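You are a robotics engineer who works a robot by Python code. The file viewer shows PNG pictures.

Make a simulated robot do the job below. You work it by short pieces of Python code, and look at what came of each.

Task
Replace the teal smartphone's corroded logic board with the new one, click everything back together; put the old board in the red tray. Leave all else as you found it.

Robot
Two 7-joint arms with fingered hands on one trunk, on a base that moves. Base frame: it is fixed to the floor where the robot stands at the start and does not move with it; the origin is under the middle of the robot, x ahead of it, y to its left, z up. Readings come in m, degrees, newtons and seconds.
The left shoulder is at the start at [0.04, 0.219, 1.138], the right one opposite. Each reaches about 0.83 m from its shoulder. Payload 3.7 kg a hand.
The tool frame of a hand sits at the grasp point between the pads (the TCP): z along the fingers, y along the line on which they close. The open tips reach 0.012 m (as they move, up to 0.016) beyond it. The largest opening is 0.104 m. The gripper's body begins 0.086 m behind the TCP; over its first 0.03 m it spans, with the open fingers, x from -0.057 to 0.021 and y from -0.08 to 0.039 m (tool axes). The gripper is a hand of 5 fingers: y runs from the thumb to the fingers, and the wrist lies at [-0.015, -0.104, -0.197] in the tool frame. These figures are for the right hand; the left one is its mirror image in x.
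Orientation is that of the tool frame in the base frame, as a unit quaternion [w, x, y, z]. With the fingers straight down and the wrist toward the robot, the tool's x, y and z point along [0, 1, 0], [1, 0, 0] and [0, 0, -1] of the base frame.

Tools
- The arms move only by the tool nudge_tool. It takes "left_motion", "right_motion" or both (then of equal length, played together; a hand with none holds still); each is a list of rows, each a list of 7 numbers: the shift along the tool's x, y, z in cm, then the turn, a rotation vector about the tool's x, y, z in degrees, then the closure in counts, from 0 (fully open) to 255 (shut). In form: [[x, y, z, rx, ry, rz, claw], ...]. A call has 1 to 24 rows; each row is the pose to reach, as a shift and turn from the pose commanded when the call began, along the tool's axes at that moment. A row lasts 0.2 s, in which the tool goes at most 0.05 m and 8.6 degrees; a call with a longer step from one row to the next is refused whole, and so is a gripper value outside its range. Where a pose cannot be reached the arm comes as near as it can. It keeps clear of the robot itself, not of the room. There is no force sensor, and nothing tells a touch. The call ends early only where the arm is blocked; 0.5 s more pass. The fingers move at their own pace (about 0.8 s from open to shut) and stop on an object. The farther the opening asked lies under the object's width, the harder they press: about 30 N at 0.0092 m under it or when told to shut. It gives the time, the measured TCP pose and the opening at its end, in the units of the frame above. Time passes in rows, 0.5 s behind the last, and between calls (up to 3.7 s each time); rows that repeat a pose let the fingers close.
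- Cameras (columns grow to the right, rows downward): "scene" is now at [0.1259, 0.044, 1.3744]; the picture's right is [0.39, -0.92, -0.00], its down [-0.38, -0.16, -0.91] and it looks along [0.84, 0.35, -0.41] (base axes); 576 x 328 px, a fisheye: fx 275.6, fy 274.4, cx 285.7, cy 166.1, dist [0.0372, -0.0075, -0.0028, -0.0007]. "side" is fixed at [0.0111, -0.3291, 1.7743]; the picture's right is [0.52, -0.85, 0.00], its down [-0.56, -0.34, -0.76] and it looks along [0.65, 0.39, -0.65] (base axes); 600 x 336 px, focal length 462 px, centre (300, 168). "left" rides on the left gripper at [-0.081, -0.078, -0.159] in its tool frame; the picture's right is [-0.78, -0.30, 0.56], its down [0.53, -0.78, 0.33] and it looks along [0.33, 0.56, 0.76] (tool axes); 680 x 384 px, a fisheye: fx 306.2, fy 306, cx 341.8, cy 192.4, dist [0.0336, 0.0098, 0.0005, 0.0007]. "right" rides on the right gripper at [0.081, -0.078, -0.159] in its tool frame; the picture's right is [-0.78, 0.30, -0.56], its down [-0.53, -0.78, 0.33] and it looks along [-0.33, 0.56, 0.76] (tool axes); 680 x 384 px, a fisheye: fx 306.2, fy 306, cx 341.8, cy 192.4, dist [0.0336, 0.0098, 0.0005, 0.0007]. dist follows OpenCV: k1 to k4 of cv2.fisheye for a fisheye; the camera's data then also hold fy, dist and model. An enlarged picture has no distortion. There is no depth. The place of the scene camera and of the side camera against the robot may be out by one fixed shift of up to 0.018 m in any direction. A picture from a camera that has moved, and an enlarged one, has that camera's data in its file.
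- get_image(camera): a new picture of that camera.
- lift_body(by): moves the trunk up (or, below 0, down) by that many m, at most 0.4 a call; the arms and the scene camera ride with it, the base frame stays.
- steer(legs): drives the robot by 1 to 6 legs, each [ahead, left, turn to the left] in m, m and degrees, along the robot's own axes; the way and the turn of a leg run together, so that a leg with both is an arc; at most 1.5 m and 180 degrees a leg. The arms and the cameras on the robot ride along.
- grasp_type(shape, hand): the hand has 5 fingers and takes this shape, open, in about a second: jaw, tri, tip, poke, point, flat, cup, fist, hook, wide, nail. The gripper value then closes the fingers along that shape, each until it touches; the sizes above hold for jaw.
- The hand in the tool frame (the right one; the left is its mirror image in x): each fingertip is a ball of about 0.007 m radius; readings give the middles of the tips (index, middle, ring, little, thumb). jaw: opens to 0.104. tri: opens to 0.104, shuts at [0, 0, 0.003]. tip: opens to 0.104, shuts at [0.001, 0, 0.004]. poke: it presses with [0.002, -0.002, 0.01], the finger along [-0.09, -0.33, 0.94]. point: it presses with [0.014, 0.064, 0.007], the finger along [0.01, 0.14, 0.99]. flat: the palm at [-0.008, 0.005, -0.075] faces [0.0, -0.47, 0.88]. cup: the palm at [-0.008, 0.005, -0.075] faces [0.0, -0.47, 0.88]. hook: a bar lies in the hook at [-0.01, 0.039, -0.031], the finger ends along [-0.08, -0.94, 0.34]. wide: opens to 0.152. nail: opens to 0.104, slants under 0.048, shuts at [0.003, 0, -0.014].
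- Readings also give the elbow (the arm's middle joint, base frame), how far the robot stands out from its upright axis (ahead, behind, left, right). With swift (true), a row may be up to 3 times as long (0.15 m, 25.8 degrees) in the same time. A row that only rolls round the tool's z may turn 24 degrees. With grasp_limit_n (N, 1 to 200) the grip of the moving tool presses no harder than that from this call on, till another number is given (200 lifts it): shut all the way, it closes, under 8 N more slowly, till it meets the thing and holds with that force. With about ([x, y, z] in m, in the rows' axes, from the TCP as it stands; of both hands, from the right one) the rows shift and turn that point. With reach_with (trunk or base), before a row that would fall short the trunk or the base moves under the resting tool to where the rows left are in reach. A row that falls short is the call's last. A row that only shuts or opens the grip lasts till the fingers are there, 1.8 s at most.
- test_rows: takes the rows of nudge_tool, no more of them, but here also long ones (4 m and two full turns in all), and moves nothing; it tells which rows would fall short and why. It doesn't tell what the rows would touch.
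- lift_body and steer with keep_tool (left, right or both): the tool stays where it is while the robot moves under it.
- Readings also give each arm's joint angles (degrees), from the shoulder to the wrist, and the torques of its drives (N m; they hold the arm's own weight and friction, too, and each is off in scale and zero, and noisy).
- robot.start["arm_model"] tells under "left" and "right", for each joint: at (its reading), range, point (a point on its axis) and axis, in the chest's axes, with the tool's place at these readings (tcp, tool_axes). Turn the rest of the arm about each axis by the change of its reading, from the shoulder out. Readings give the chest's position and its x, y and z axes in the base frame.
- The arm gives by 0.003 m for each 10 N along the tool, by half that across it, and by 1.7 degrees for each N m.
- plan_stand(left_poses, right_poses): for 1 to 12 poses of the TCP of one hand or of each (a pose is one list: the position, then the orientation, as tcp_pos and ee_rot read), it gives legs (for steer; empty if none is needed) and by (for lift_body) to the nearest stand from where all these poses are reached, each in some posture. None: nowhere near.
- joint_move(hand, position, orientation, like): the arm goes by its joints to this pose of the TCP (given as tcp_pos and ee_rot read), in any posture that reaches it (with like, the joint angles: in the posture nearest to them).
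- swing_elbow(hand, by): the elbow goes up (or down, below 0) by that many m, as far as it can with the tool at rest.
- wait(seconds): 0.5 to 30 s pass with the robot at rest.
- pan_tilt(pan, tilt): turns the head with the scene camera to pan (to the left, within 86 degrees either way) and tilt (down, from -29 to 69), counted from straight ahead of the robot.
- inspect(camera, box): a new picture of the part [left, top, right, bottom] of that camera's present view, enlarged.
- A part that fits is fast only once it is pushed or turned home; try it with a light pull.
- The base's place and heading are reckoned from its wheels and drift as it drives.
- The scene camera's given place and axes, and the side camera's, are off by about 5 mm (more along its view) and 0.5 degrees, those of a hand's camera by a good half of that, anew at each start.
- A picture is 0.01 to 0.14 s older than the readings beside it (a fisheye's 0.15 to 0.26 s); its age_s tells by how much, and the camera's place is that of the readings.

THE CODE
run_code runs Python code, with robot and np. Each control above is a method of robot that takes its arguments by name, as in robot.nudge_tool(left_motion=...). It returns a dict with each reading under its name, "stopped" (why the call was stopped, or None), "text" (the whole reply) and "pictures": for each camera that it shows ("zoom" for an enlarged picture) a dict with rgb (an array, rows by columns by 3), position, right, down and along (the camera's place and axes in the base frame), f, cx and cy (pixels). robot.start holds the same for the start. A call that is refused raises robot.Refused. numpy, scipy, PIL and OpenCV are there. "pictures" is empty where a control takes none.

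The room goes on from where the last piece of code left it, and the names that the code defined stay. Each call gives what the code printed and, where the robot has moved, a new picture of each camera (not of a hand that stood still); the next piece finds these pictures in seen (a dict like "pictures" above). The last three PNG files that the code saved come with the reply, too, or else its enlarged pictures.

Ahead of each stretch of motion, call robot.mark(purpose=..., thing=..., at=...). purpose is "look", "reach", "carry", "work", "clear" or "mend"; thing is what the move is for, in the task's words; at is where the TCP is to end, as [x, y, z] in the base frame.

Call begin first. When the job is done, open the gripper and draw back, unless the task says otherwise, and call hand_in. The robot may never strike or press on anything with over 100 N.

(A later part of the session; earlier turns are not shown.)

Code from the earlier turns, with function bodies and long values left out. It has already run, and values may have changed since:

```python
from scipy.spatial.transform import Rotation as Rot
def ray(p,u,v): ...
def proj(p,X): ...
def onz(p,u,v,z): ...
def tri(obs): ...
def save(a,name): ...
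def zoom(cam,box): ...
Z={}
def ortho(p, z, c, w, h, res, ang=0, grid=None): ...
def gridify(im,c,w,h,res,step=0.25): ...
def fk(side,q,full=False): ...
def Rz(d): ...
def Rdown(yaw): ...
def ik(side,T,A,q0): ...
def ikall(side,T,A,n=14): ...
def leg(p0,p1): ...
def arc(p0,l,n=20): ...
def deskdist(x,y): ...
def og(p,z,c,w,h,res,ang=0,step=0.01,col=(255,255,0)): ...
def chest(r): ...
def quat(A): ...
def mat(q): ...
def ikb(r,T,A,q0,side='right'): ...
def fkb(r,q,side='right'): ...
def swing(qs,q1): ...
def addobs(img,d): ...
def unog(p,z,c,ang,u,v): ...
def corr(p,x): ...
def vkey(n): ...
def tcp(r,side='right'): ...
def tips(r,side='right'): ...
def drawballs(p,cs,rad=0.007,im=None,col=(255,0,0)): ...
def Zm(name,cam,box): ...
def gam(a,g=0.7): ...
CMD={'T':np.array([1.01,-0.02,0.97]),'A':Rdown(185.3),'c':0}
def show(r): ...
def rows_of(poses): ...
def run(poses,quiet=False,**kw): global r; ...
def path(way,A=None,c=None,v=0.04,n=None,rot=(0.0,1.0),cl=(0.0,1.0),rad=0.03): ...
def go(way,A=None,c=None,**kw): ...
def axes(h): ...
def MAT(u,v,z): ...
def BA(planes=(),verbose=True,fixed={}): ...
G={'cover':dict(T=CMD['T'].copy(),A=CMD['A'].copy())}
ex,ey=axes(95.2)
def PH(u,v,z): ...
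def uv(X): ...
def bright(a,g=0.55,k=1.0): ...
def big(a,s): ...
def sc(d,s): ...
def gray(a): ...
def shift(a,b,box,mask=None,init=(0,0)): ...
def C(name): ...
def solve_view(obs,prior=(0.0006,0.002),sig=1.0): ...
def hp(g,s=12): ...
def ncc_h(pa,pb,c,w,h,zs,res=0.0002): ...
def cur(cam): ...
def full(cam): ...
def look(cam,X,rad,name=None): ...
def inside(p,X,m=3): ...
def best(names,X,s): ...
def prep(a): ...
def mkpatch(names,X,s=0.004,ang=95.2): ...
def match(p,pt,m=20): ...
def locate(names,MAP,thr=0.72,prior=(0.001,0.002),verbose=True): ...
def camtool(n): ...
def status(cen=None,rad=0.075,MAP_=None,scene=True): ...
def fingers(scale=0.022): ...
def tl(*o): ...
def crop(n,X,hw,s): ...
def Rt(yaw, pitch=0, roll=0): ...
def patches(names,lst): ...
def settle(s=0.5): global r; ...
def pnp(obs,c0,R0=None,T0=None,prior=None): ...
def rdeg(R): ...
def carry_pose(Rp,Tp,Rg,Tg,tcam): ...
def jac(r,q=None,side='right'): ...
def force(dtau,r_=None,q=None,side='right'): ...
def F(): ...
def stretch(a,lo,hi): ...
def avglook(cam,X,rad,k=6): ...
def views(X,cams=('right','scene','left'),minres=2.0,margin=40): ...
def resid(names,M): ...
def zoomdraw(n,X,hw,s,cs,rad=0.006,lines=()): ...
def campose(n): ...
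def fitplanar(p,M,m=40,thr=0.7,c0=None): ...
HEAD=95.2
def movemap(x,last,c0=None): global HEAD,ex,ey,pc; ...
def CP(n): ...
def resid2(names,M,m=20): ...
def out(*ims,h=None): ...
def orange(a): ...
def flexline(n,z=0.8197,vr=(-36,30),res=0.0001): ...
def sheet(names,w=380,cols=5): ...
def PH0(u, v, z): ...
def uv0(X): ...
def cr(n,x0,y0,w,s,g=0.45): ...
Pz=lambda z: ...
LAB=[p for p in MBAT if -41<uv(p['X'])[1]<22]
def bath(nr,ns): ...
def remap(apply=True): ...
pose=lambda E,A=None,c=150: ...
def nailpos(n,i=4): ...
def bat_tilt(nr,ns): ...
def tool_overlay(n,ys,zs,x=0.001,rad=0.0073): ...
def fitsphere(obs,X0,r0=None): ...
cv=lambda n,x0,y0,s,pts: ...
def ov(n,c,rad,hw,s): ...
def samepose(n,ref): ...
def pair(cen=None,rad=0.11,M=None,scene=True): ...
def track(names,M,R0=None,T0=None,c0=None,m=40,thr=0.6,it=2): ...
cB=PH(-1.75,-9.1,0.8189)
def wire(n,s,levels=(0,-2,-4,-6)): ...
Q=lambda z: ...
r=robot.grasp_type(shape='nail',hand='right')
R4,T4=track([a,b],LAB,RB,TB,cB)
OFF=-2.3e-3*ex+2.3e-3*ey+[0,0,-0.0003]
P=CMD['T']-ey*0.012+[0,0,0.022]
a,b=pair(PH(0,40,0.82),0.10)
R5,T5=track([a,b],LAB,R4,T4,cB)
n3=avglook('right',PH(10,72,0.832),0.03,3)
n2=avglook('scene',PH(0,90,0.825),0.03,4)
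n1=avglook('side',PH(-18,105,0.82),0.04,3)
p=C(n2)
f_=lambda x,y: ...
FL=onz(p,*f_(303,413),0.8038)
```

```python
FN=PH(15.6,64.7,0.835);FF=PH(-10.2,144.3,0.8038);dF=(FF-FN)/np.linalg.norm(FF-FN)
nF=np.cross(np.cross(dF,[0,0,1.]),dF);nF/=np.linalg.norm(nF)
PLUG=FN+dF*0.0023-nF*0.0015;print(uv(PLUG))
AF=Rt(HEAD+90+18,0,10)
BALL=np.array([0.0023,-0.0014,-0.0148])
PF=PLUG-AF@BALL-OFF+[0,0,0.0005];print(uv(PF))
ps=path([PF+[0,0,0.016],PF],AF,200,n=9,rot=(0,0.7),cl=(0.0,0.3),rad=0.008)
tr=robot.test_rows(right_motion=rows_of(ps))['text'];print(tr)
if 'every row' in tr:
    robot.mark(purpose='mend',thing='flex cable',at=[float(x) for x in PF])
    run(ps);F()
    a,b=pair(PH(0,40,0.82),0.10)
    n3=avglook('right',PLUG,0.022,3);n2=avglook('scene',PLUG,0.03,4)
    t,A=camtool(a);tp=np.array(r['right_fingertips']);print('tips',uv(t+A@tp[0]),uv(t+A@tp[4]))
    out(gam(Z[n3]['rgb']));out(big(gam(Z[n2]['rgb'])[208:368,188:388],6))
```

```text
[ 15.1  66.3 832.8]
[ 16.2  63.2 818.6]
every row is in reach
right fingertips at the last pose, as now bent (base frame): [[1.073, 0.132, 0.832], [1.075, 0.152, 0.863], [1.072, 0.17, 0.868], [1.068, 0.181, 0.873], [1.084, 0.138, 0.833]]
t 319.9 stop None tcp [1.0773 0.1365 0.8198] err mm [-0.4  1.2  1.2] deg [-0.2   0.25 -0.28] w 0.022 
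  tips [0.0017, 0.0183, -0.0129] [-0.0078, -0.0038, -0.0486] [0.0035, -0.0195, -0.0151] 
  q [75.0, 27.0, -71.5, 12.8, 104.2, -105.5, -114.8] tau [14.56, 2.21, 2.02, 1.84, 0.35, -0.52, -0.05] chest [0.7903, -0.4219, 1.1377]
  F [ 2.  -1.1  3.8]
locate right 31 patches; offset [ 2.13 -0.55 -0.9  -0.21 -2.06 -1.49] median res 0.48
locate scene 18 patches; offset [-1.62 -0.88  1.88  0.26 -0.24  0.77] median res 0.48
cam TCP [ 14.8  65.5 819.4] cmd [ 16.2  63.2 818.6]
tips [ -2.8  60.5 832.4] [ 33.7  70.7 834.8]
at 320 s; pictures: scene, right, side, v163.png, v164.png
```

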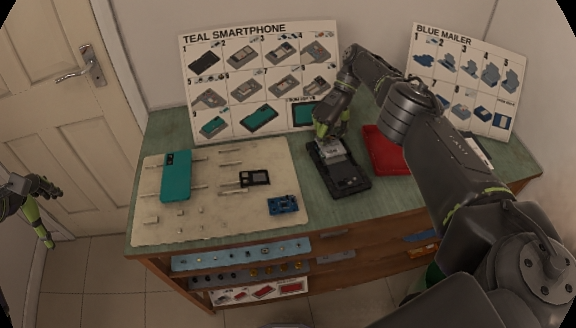

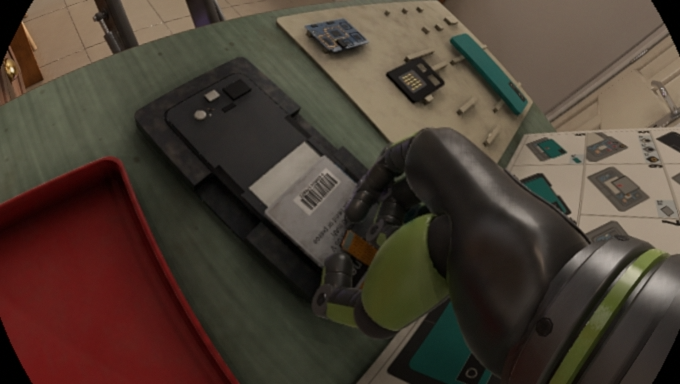

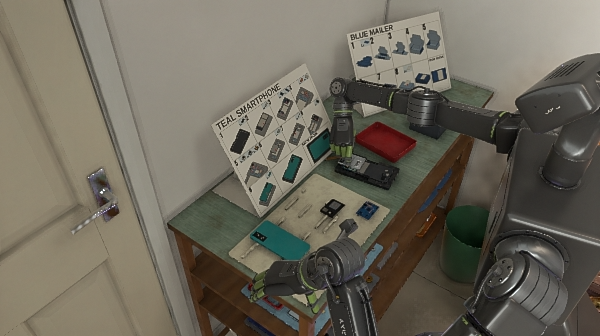

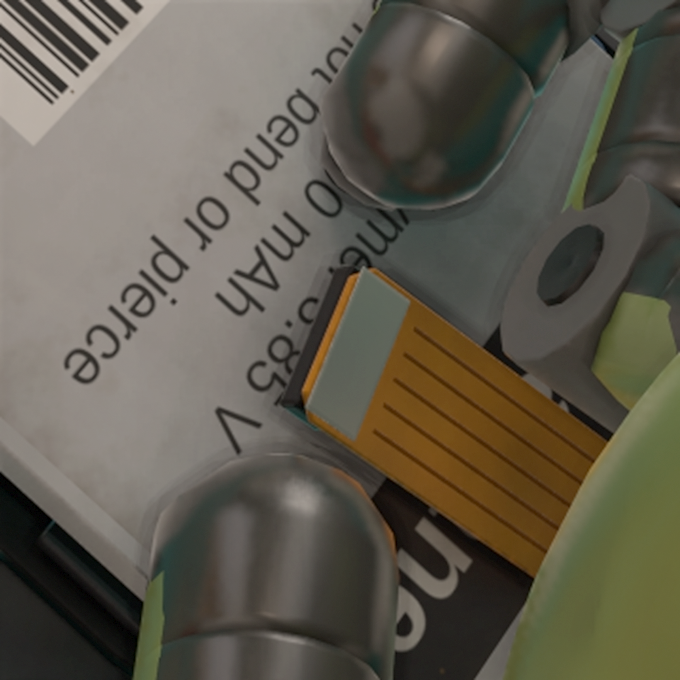

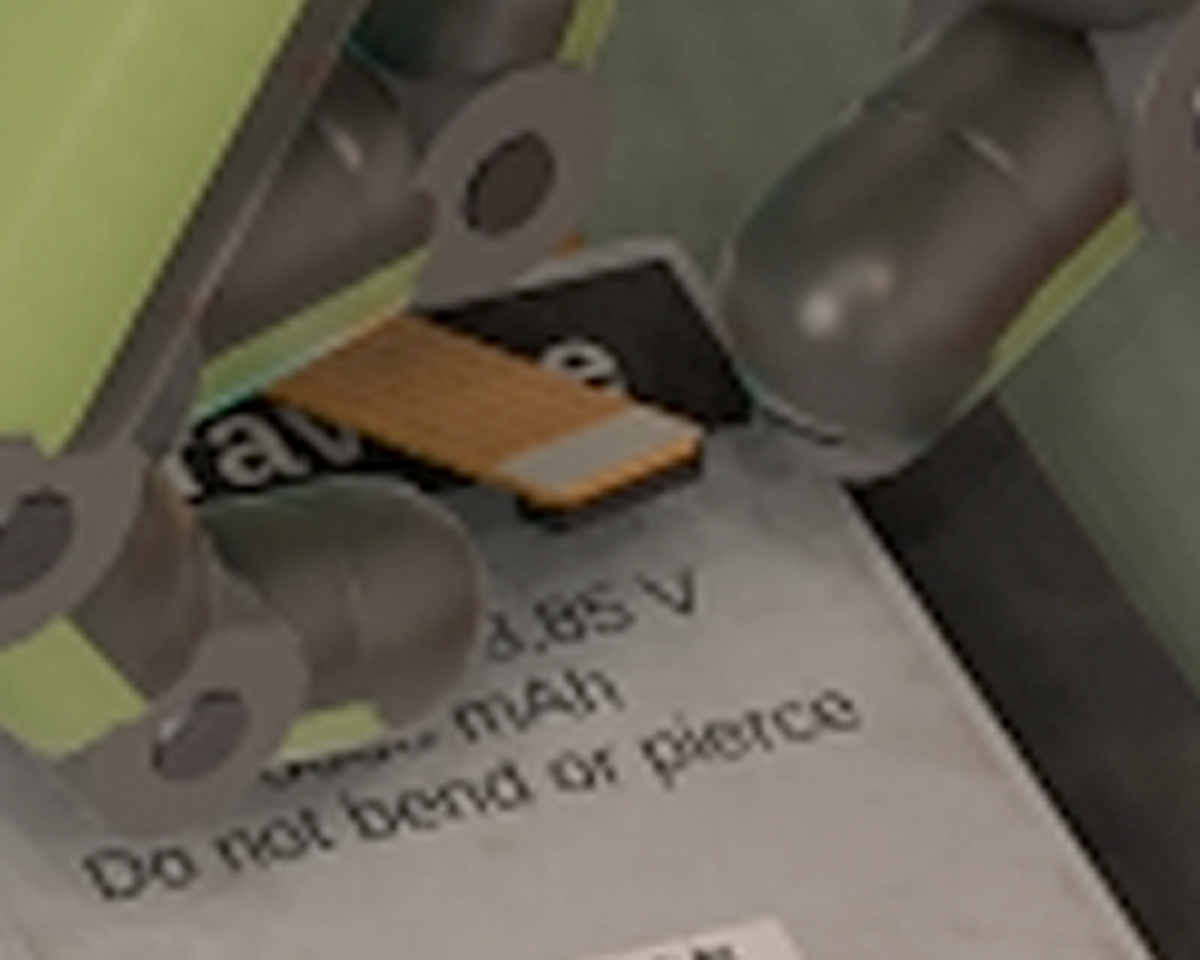

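```python
p=C(n2);q=C(n3);f_=lambda x,y:((x+0.5)/6-0.5+188,(y+0.5)/6-0.5+208)
oi=[(q,*x) for x in((326,105),(325,135),(333,163),(352,187),(385,204),(420,207),(455,200),(485,178))]+[(p,*f_(*x)) for x in((360,477),(410,483),(455,515),(482,565),(487,610),(470,660),(430,705))]
ot=[(q,*x) for x in((153,535),(175,492),(215,464),(275,454),(330,466),(370,500),(395,545))]+[(p,*f_(*x)) for x in((745,225),(722,275),(725,330),(755,385),(800,425),(850,448),(900,448))]
for nm,o,i in(('index',oi,0),('thumb',ot,4)):
    X,rr,e=fitsphere(o,t+A@tp[i]);print(nm,uv(X),round(rr,2),'tool',np.round(A.T@(X-t)*1000,1),'minus reading',np.round((A.T@(X-t)-tp[i])*1000,1),e)
cs=[]
for nm,x1,x2 in(('near left',(362,270),(560,500)),('near right',(303,410),(703,440)),('stiff left',(410,297),(492,468)),('stiff right',(356,441),(635,405))):
    X,e=tri([(q,*x1),(p,*f_(*x2))]);cs.append(X);print(nm,uv(X),e,'tool',np.round(A.T@(X-t)*1000,1))
```

```text
index [ -1.5  60.8 834.5] 6.65 tool [  2.1  17.  -15. ] minus reading [ 0.4 -1.3 -2.1] [-0.01  0.1   0.23  0.19 -0.02 -0.2  -0.07 -0.01  0.08  0.15  0.01 -0.11 -0.1  -0.18 -0.05]
thumb [ 34.3  72.1 836.2] 8.29 tool [  2.6 -20.5 -16.6] minus reading [-0.9 -1.  -1.5] [-0.26  0.03 -0.03 -0.15  0.09  0.11  0.23 -0.26  0.05 -0.   -0.21 -0.13  0.23  0.29]
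near left [ 11.6  64.3 834.9] [0.2, 0.2] tool [  2.8   3.5 -15.3]
near right [ 21.9  67.4 833.3] [0.1, 0.1] tool [  2.8  -7.3 -13.7]
stiff left [  9.7  68.5 833.9] [0.0, 0.0] tool [ -1.8   3.9 -15.1]
stiff right [ 20.2  71.9 832.3] [0.0, 0.0] tool [ -2.1  -7.1 -13.5]
at 320 s; pictures: none, as the robot has not moved
```

```python
AF2=Rt(HEAD+90+18,-4,10)
BALL=np.array([0.0023,-0.0017,-0.0155])
P=CMD['T']+AF@(BALL+[-0.002,-0.0005,0.0018])-AF2@BALL
robot.mark(purpose='mend',thing='flex cable',at=[float(x) for x in P])
ps=path([P],AF2,200,n=2)
run(ps+[(P,AF2,210),(P,AF2,222),(P,AF2,240)],grasp_limit_n=2);F()
a,b=pair(PH(0,40,0.82),0.10)
n3=look('right',PLUG,0.022);n2=look('scene',PLUG,0.03)
t,A=camtool(a);tp=np.array(r['right_fingertips']);print('tips',uv(t+A@tp[0]),uv(t+A@tp[4]))
out(gam(Z[n3]['rgb']),big(gam(Z[n2]['rgb'])[208:368,188:388],5),h=800)
```

```text
t 320.8 stop None tcp [1.0767 0.1367 0.818 ] err mm [0.1 0.1 1.3] deg [ 1.55 -2.94  0.53] w 0.022 
  tips [0.0017, 0.0183, -0.0129] [-0.0078, -0.0038, -0.0486] [0.0035, -0.0195, -0.0151] 
  q [75.2, 26.3, -71.2, 11.1, 104.1, -105.8, -116.0] tau [14.52, 3.12, 1.95, 2.08, 0.39, -0.58, 0.02] chest [0.7903, -0.4219, 1.1377]
  F [ 2.2 -1.2  4.6]
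locate right 33 patches; offset [ 0.76 -1.06  0.78 -1.59 -0.59 -0.81] median res 0.60
locate scene 19 patches; offset [-2.09 -0.91  1.8   0.24  0.21  0.73] median res 0.42
cam TCP [ 13.4  66.  818.4] cmd [ 15.1  64.7 816.7]
tips [ -4.1  60.9 831.6] [ 32.4  71.2 833.7]
at 321 s; pictures: scene, side, v165.png
```

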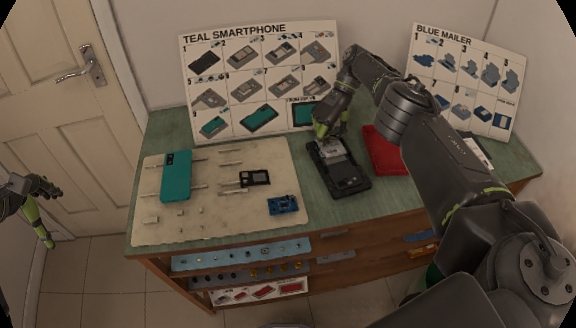

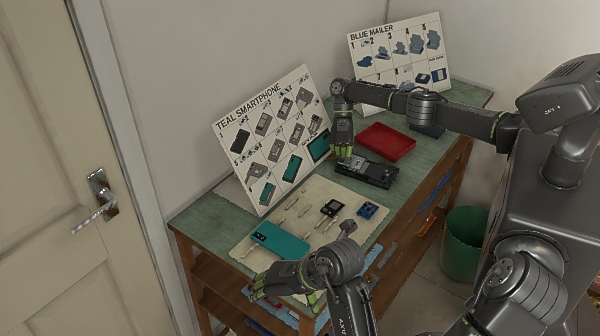

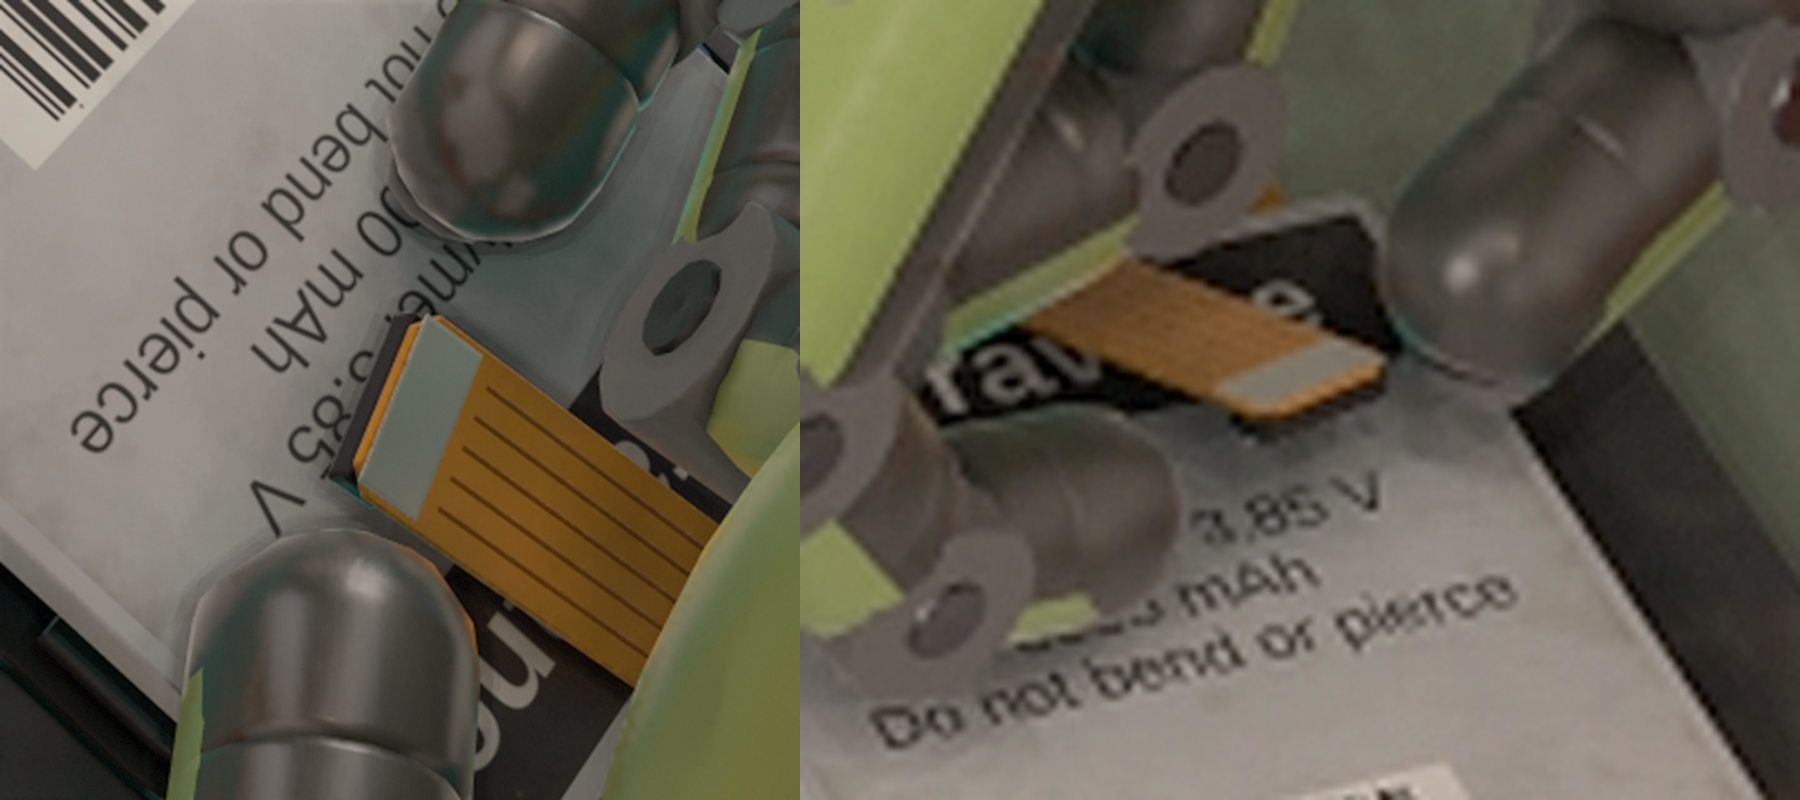

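```python
print(r['text'])
print(tcp(r)[0],uv(tcp(r)[0]),np.round(np.degrees(Rot.from_matrix(AF.T@tcp(r)[1]).as_rotvec()),2),np.round(np.degrees(Rot.from_matrix(AF.T@A).as_rotvec()),2))
```

```text
time_s: 320.8
left_tcp_pos: [0.453, -0.0293, 0.9642]
left_ee_rot: [0.0, -0.058, 0.998, -0.001]
left_gripper_width: 0.1033
left_shape: jaw
left_fingertips: [[-0.0063, 0.058, 0.0031], [0.0116, 0.0591, 0.0046], [0.0287, 0.0603, 0.0004], [0.0425, 0.0563, -0.0197], [-0.0007, -0.0596, 0.0021]]
left_joint angles: [30.0, 41.3, -3.6, 129.3, 43.6, -110.2, 29.0]
left_joint torques: [12.45, 7.38, 3.29, 1.51, -0.27, 0.97, 0.01]
left_elbow: [0.3446, -0.298, 0.9407]
right_tcp_pos: [1.0767, 0.1367, 0.818]
right_ee_rot: [0.052, 0.822, -0.563, 0.066]
right_gripper_width: 0.022
right_shape: nail
right_fingertips: [[0.0017, 0.0183, -0.0129], [-0.0078, -0.0038, -0.0486], [-0.0255, -0.0067, -0.0538], [-0.0367, -0.0081, -0.0619], [0.0035, -0.0195, -0.0151]]
right_joint angles: [75.2, 26.3, -71.2, 11.1, 104.1, -105.8, -116.0]
right_joint torques: [14.52, 3.12, 1.95, 2.08, 0.39, -0.58, 0.02]
right_elbow: [1.094, -0.0651, 1.0708]
right hand out of reach, approached as far as the arm can: row 2 (row 2: the arm is stretched; short by 0.004 m and 3.0 degrees)
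right joints allow a turn about the tool's z of: [0.0, 0.0]
trunk travel left (down, up): [-0.375, 0.097]
robot x, y, heading: [0.7896, -0.4238, 96.5]
stands out: [0.652, 0.359, 0.505, 0.495]
chest position: [0.7903, -0.4219, 1.1377]
chest axes: [[-0.1157, 0.9933, -0.0023], [-0.9933, -0.1157, 0.0], [-0.0003, 0.0023, 1.0]]
head pan, tilt: [-22.0, 49.9]
[1.0767 0.1367 0.818 ] [ 15.2  64.7 818. ] [-0.66 -0.38  0.04] [-0.49 -0.23  0.03]
at 321 s; pictures: none, as the robot has not moved
```

```python
CMD.update(T=PH(14.8,63.7,0.8176),A=AF@Rot.from_euler('xy',[-0.5,-0.1],degrees=True).as_matrix(),c=200)
AF2=Rt(HEAD+90+18,-4,2)
P=PF+AF@(BALL+[-0.002,-0.0005,0.0018])-AF2@BALL
ps=path([P],AF2,200,n=3)
tr=robot.test_rows(right_motion=rows_of(ps))['text'];print(tr)
if 'every row' in tr:
    robot.mark(purpose='mend',thing='flex cable',at=[float(x) for x in P])
    run(ps);F()
    a,b=pair(PH(0,40,0.82),0.10)
    n3=avglook('right',PLUG,0.022,3);n2=avglook('scene',PLUG,0.03,4)
    t,A=camtool(a);tp=np.array(r['right_fingertips']);print('tips',uv(t+A@tp[0]),uv(t+A@tp[4]))
    BI=np.array([0.0021,0.017,-0.015]);BT=np.array([0.0026,-0.0205,-0.0166])
    print('real',uv(t+A@BI),uv(t+A@BT))
    for X in cs: print(np.round(A.T@(X-t)*1000,1),np.round(proj(C(n3),X)))
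    out(gam(Z[n3]['rgb']),big(gam(Z[n2]['rgb'])[208:368,188:388],4.25),h=680)
```

```text
every row is in reach
right fingertips at the last pose, as now bent (base frame): [[1.061, 0.129, 0.832], [1.08, 0.149, 0.865], [1.077, 0.166, 0.871], [1.074, 0.178, 0.878], [1.096, 0.142, 0.832]]
t 322.3 stop None tcp [1.0776 0.1359 0.8165] err mm [ 1.8 -2.8 -0.2] deg [ 0.01  0.09 -0.09] w 0.022 
  tips [0.0017, 0.0183, -0.0129] [-0.0078, -0.0038, -0.0486] [0.0035, -0.0195, -0.0151] 
  q [69.7, 37.3, -65.6, 31.0, 108.9, -100.0, -111.6] tau [13.3, 4.06, 3.94, 2.46, 0.57, -0.34, 0.0] chest [0.7906, -0.4221, 1.1377]
  F [-0.3 -1.6  0.8]
locate right 31 patches; offset [ 1.37  0.62  1.51 -1.02  1.19 -2.34] median res 0.63
locate scene 18 patches; offset [-1.8  -0.81  2.03  0.44 -0.01  0.72] median res 0.46
cam TCP [ 14.1  67.2 817.3] cmd [ 14.4  66.7 816.7]
tips [ -2.1  60.7 831.5] [ 34.5  70.6 831.1]
real [ -0.6  60.8 833.5] [ 35.2  71.9 832.5]
[  2.6   4.5 -17.3] [361. 271.]
[  2.8  -6.4 -16.5] [307. 409.]
[ -2.    4.8 -16.4] [405. 301.]
[ -2.   -6.3 -15.6] [355. 443.]
at 322 s; pictures: scene, right, side, v166.png
```

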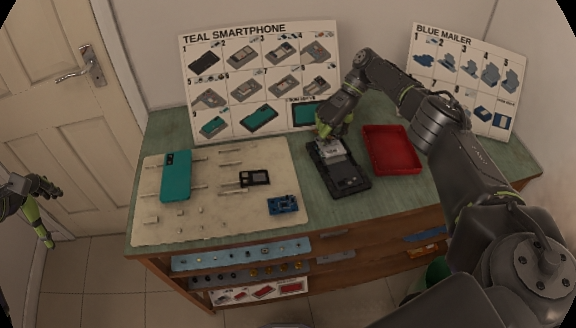

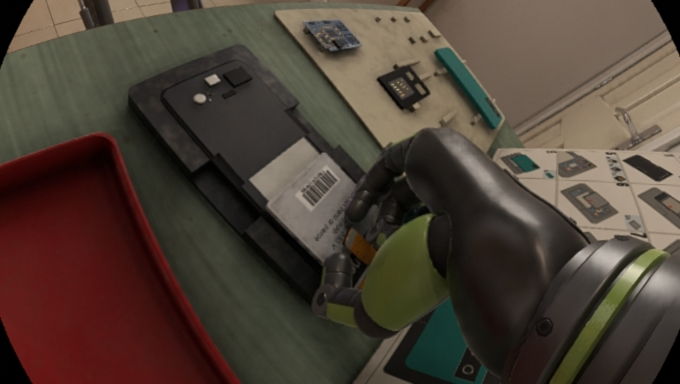

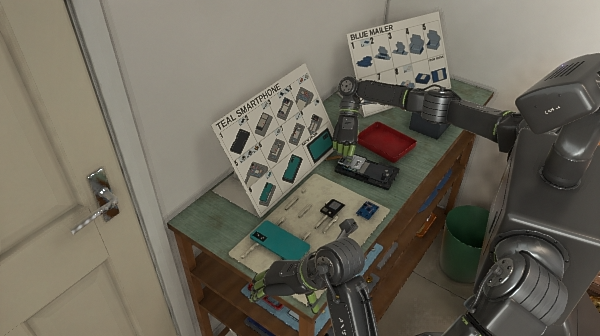

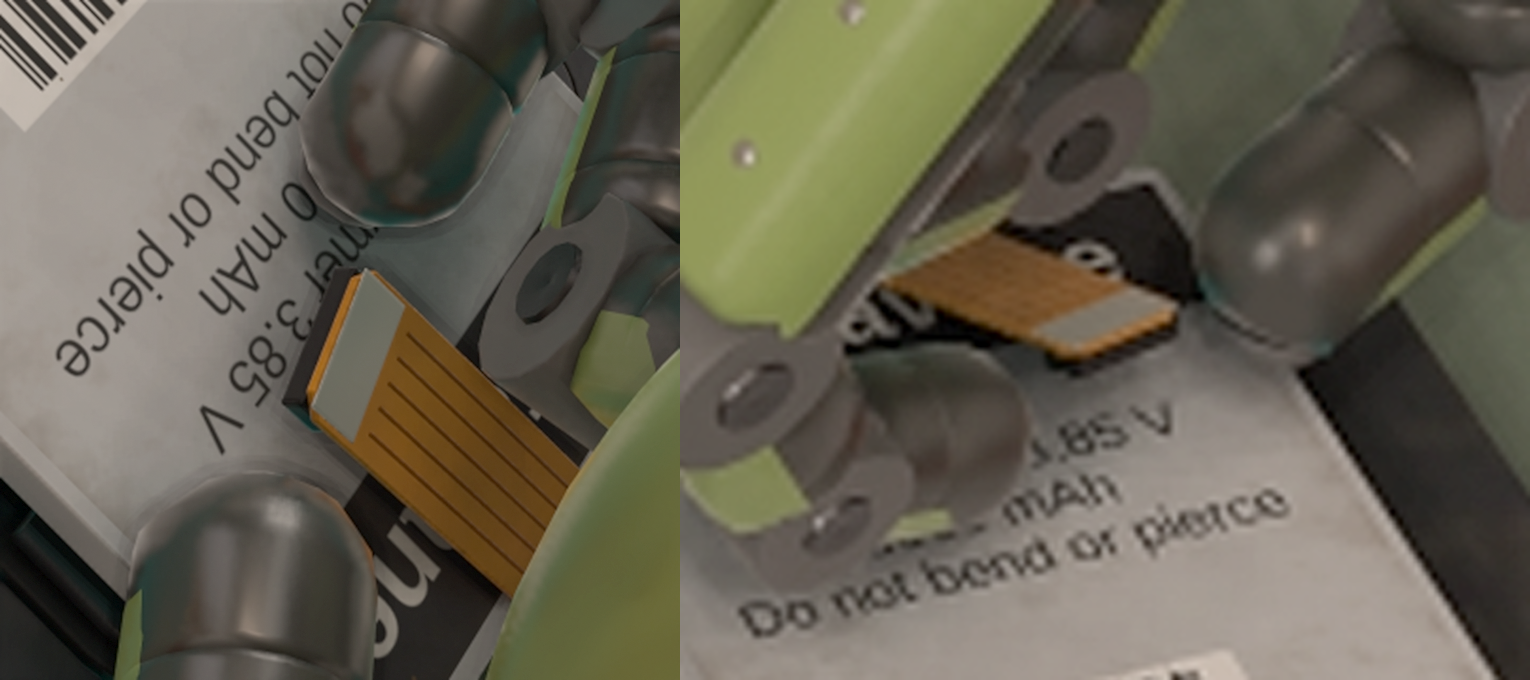

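```python
CMD['T']=CMD['T']+ex*0.0014-ey*0.002
P=CMD['T']+AF2@np.array([-0.0017,0,0.0004])
robot.mark(purpose='mend',thing='flex cable',at=[float(x) for x in P])
run([(P,AF2,205),(P,AF2,215),(P,AF2,225),(P,AF2,240)],grasp_limit_n=2);F()
a,b=pair(PH(0,40,0.82),0.10)
n3=look('right',PLUG,0.022);n2=look('scene',PLUG,0.03)
t,A=camtool(a);tp=np.array(r['right_fingertips']);print('tips',uv(t+A@tp[0]),uv(t+A@tp[4]))
out(gam(Z[n3]['rgb']),big(gam(Z[n2]['rgb'])[208:368,188:388],5),h=800)
```

```text
t 324.8 stop None tcp [1.0779 0.138  0.8162] err mm [ 1.2 -0.3 -0.1] deg [0.01 0.09 0.07] w 0.0114 
  tips [0.0032, 0.012, -0.0137] [-0.0093, -0.0037, -0.0503] [0.0033, -0.0141, -0.0156] 
  q [69.9, 36.5, -65.8, 29.4, 108.7, -100.2, -112.4] tau [13.89, 3.66, 3.61, 2.24, 0.54, -0.43, -0.02] chest [0.7906, -0.4221, 1.1377]
  F [ 0.1 -1.8  1.3]
locate right 32 patches; offset [ 1.52 -0.02  1.83 -0.5   1.09 -0.38] median res 0.50
locate scene 19 patches; offset [-1.81 -0.79  1.72  0.44 -0.12  0.7 ] median res 0.60
cam TCP [ 14.2  67.9 816.7] cmd [ 15.3  66.3 816.3]
tips [  4.5  61.9 831.3] [ 29.4  69.9 831.4]
at 325 s; pictures: scene, right, side, v167.png
```

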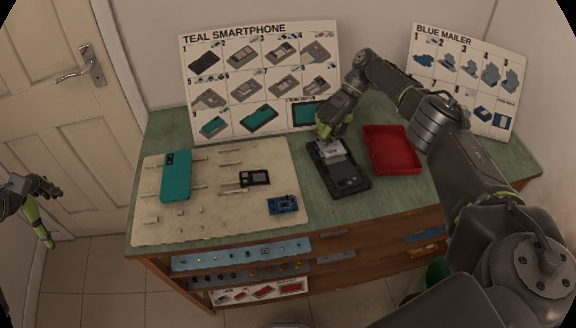

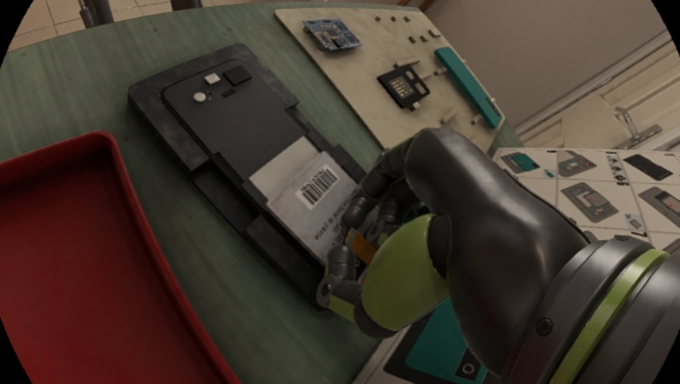

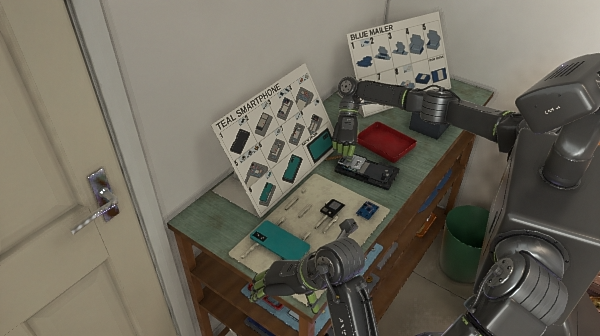

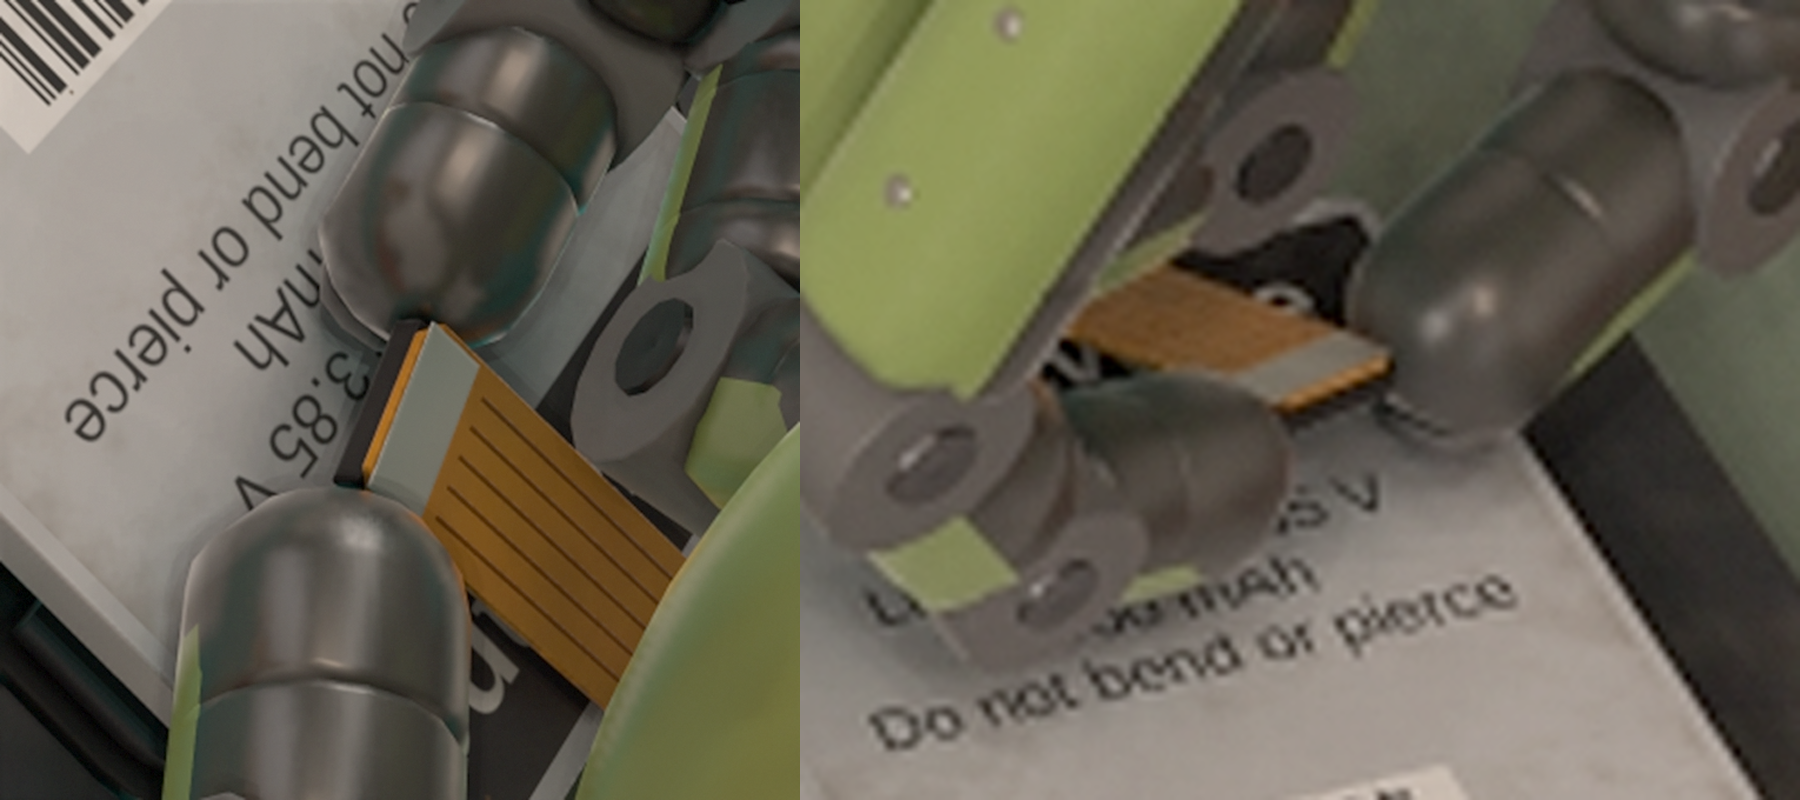

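```python
G['flexplug']=dict(T=CMD['T'].copy(),A=AF2.copy(),lim=2,c=240)
P=CMD['T']-dF*0.012+[0,0,0.018]
robot.mark(purpose='carry',thing='flex cable',at=[float(x) for x in P])
go([CMD['T']-dF*0.005+[0,0,0.003],P],n=6,rad=0.004)
a=look('right',P+[0,0,0.015],0.03);n2=look('scene',PH(2,85,0.84),0.05);n1=look('side',PH(-18,100,0.83),0.05)
out(gam(Z[a]['rgb']),gam(Z[n2]['rgb']),gam(Z[n1]['rgb']),h=600)
```

```text
t 326.3 stop None tcp [1.0789 0.1268 0.8393] err mm [-1.8 -1.   0.8] deg [0.01 0.09 0.07] w 0.0096 
  tips [0.0031, 0.0116, -0.0141] [-0.009, -0.0037, -0.0513] [0.0026, -0.0132, -0.0152] 
  q [70.2, 42.4, -67.5, 40.2, 112.4, -99.4, -106.7] tau [13.67, 3.52, 4.59, 1.63, 0.56, -0.45, -0.02] chest [0.7908, -0.4229, 1.1389]
scaled by 0.8454
at 326 s; pictures: scene, right, side, v168.png
```

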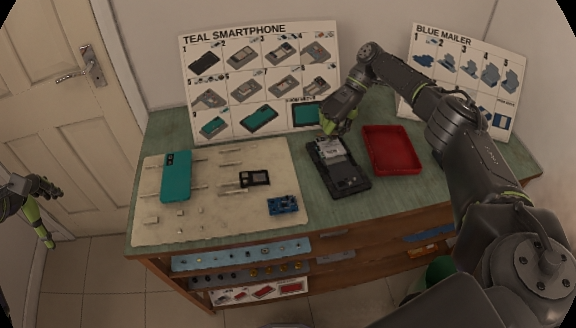

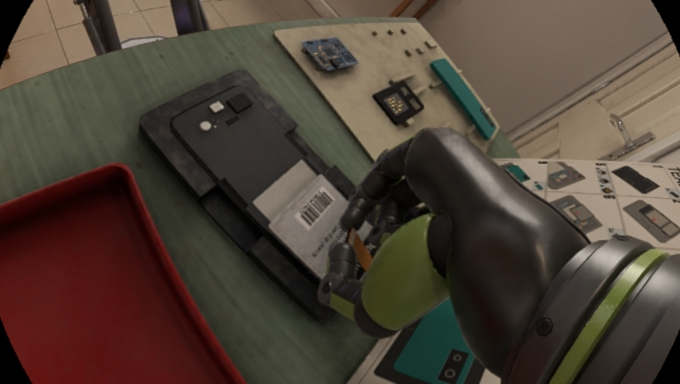

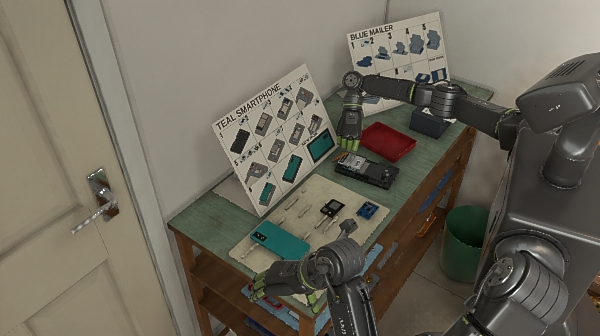

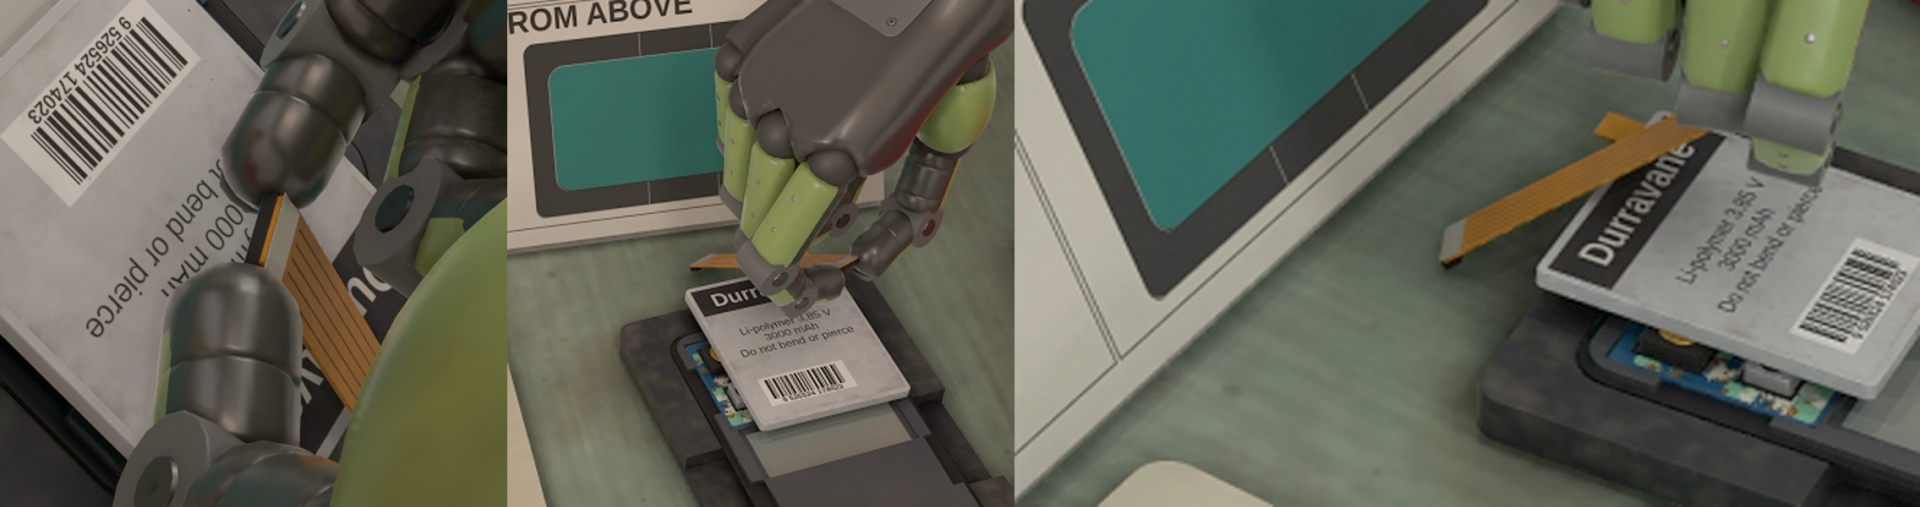

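```python
a=avglook('right',tcp(r)[0]+[0,0,0.015],0.014,3);n2=avglook('scene',tcp(r)[0]+[0,0,0.015],0.03,4)
out(gam(Z[a]['rgb']),big(gam(Z[n2]['rgb'])[208:368,188:388],5),h=800)
tt,AA=tcp(r);print(r['right_fingertips'])
```

```text
[[0.0031, 0.0116, -0.0141], [-0.009, -0.0037, -0.0513], [-0.0247, -0.0059, -0.0595], [-0.0361, -0.0079, -0.0648], [0.0026, -0.0132, -0.0152]]
at 326 s; pictures: v169.png
```

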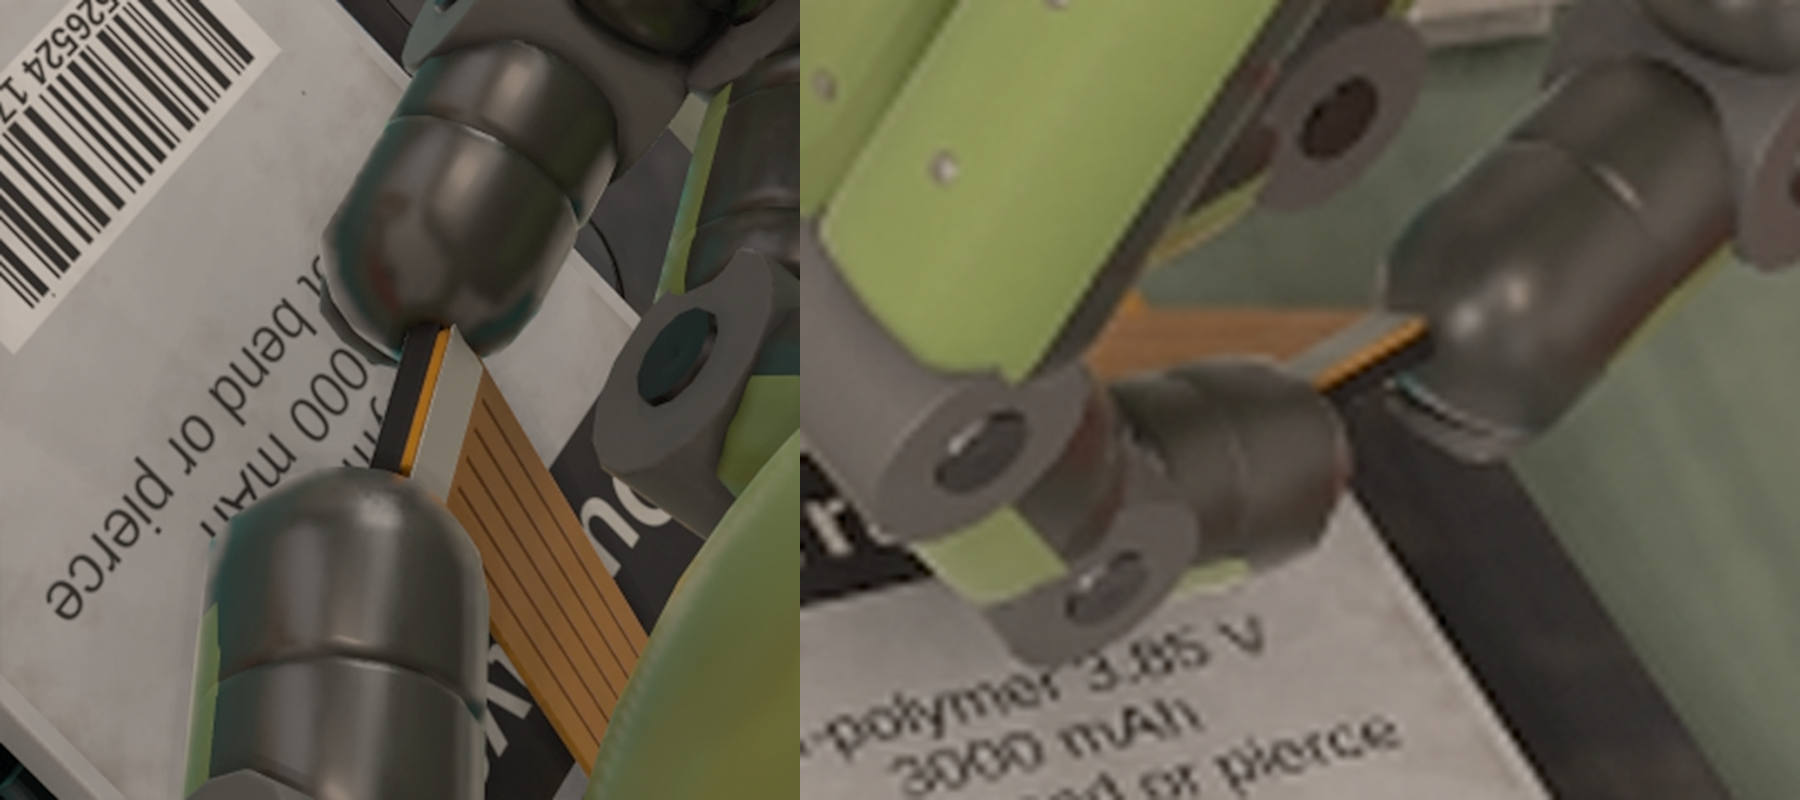

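```python
PIN=np.array([0.003,-0.001,-0.016])
AM=Rt(175.3,-1,0)
def tcp_for(X,A): return np.array(X)-A@PIN-OFF
way=[tcp_for(PH(13,62,0.868),AF2),tcp_for(PH(8,78,0.880),AF2),tcp_for(PH(2,100,0.893),AF2),tcp_for(PH(-5,106,0.930),AF2)]
ps=path(way,Rt(HEAD+90+8,-2,0),n=10,rad=0.012)
P2=tcp_for(MAT(49,137,0.905),AM)
robot.mark(purpose='carry',thing='flex cable',at=[float(x) for x in P2])
tr=robot.test_rows(right_motion=rows_of(ps))['text'];print(tr)
if 'every row' in tr:
    run(ps)
    if r['right_gripper_width']>0.007:
        ps=path([tcp_for(MAT(130,130,0.935),AM),P2],AM,n=16,rad=0.05)
        tr=robot.test_rows(right_motion=rows_of(ps))['text'];print(tr)
        if 'every row' in tr: run(ps)
X=tcp(r)[0]
a=look('right',X+[0,0,-0.01],0.08);n2=look('scene',X+[0,0,-0.04],0.10);n1=look('side',X+[0,0,-0.04],0.09)
out(gam(Z[a]['rgb']),gam(Z[n2]['rgb']),gam(Z[n1]['rgb']),h=600)
```

```text
every row is in reach
right fingertips at the last pose, as now bent (base frame): [[1.044, 0.172, 0.93], [1.058, 0.187, 0.966], [1.057, 0.203, 0.974], [1.057, 0.214, 0.98], [1.067, 0.176, 0.93]]
t 328.6 stop None tcp [1.0537 0.1769 0.9171] err mm [-0.   0.8  2.8] deg [-0.07  0.19 -0.16] w 0.0096 
  tips [0.0031, 0.0116, -0.0141] [-0.009, -0.0037, -0.0513] [0.0026, -0.0132, -0.0152] 
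  q [79.4, 37.8, -65.0, 35.6, 109.3, -98.6, -94.9] tau [14.44, 2.43, 4.41, 2.56, 0.57, -0.08, -0.04] chest [0.7906, -0.4227, 1.1389]
every row is in reach
right fingertips at the last pose, as now bent (base frame): [[0.805, 0.217, 0.905], [0.822, 0.228, 0.942], [0.825, 0.244, 0.95], [0.828, 0.254, 0.956], [0.829, 0.215, 0.906]]
t 332.3 stop None tcp [0.8159 0.2187 0.8914] err mm [-0.6  0.2  2.1] deg [-0.27  0.23  0.08] w 0.0096 
  tips [0.0031, 0.0116, -0.0141] [-0.009, -0.0037, -0.0513] [0.0026, -0.0132, -0.0152] 
  q [79.0, 16.2, -69.8, 38.0, 103.8, -73.2, -63.7] tau [16.52, 0.29, 5.1, 2.34, 0.49, 0.25, -0.06] chest [0.789, -0.4221, 1.1372]
scaled by 0.8454
at 332 s; pictures: scene, right, side, v170.png
```

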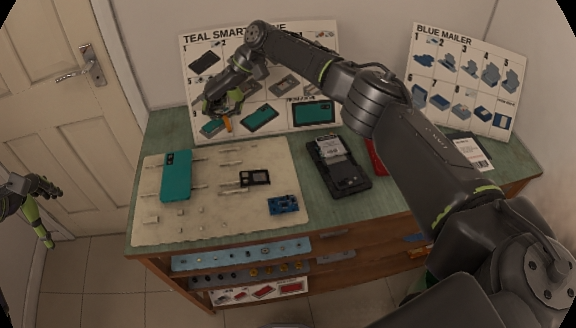

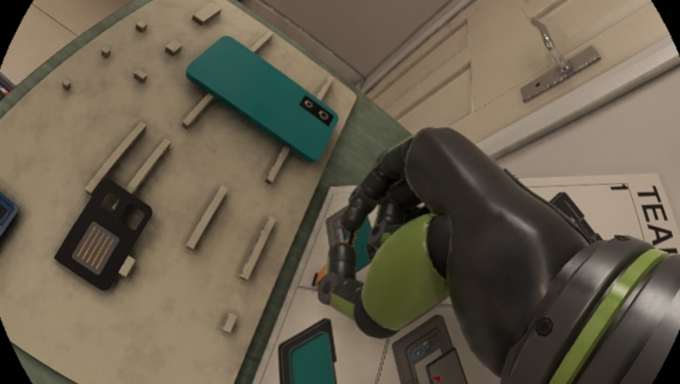

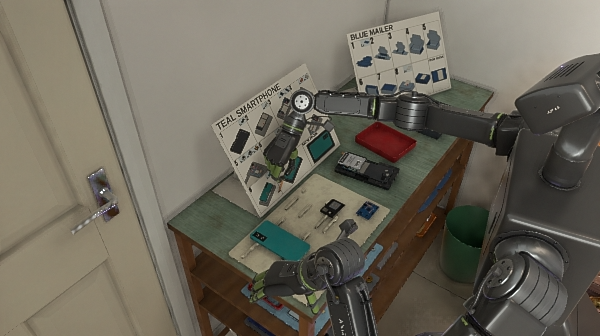

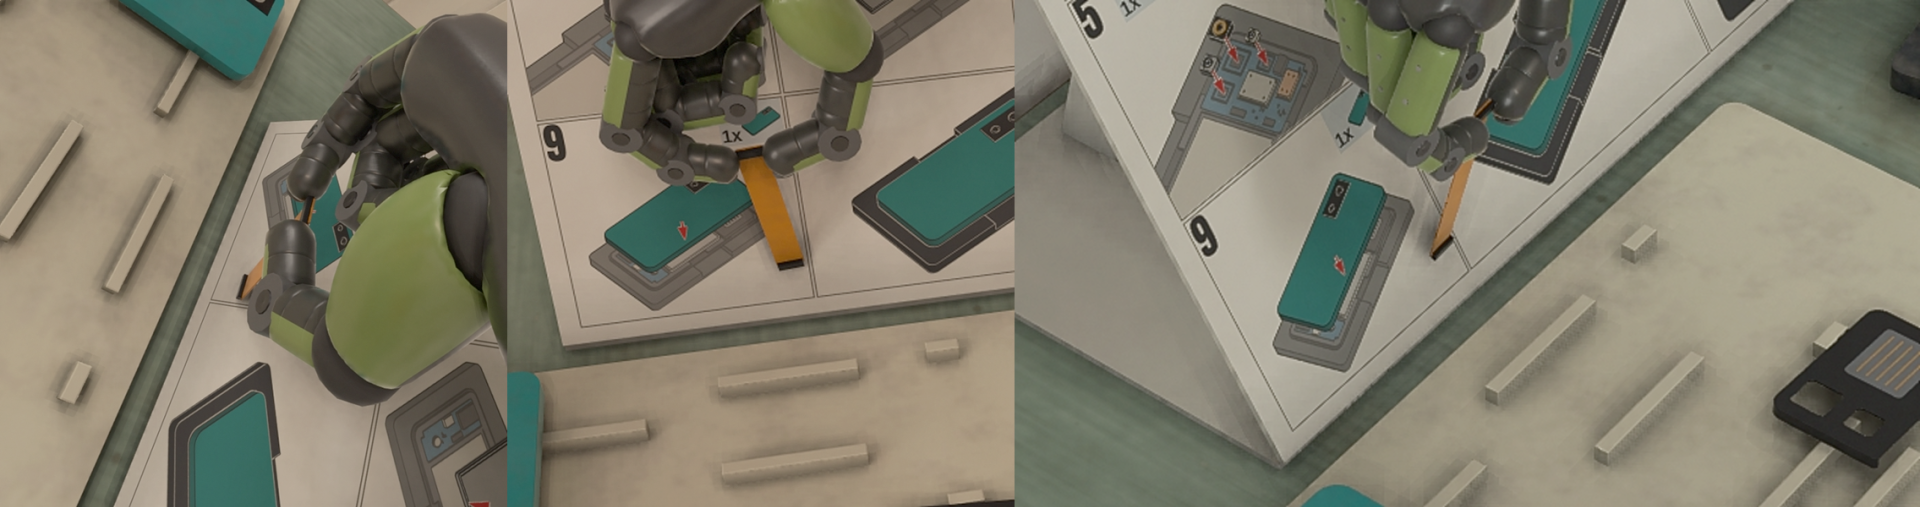

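```python
s=1/0.8454
def mat_uv(X):
    ex_,ey_=axes(85.3);d=X-np.array([0.755,0.085,0]);return np.round([d@ex_*1000,d@ey_*1000,X[2]*1000],1)
kr=680/600;ks=576/600
def T2(p1,p2): return tri([(C(a),p1[0]*s*kr,p1[1]*s*kr),(C(n2),(p2[0]*s-600)*ks,p2[1]*s*ks)])
for nm,p1,p2 in(('far plug left',(246,275),(778,267)),('near plug mid',(307,207),(750,150)),('far rail right end',(167,177),(857,361)),('far rail left end',(108,288),(718,379))):
    X,e=T2(p1,p2);print(nm,mat_uv(X),e)
for nm,p1,p2 in(('far rail',(167,177),(718,379)),('far rail',(108,288),(857,361))):
    X,e=T2(p1,p2);print(nm,mat_uv(X),e)
print(mat_uv(tcp(r)[0]+tcp(r)[1]@PIN))
print('mat far edge',mat_uv(onz(C(n2),(760*s-600)*ks,343*s*ks,0.8045)),'card foot',mat_uv(onz(C(n2),(760*s-600)*ks,326*s*ks,0.801)))
```

```text
far plug left [ 48.8 162.8 827.6] [0.8, 0.8]
near plug mid [ 50.6 136.  912.3] [0.5, 0.5]
far rail right end [ 61.3  91.8 855.3] [22.7, 22.7]
far rail left end [ 45.  118.8 799.3] [27.3, 27.3]
far rail [ 19.8 112.7 814.7] [0.2, 0.2]
far rail [ 77.2 111.3 815.7] [0.6, 0.6]
[ 51.1 135.3 907.4]
mat far edge [ 36.9 140.9 804.5] card foot [ 37.  155.1 801. ]
at 332 s; pictures: none, as the robot has not moved
```

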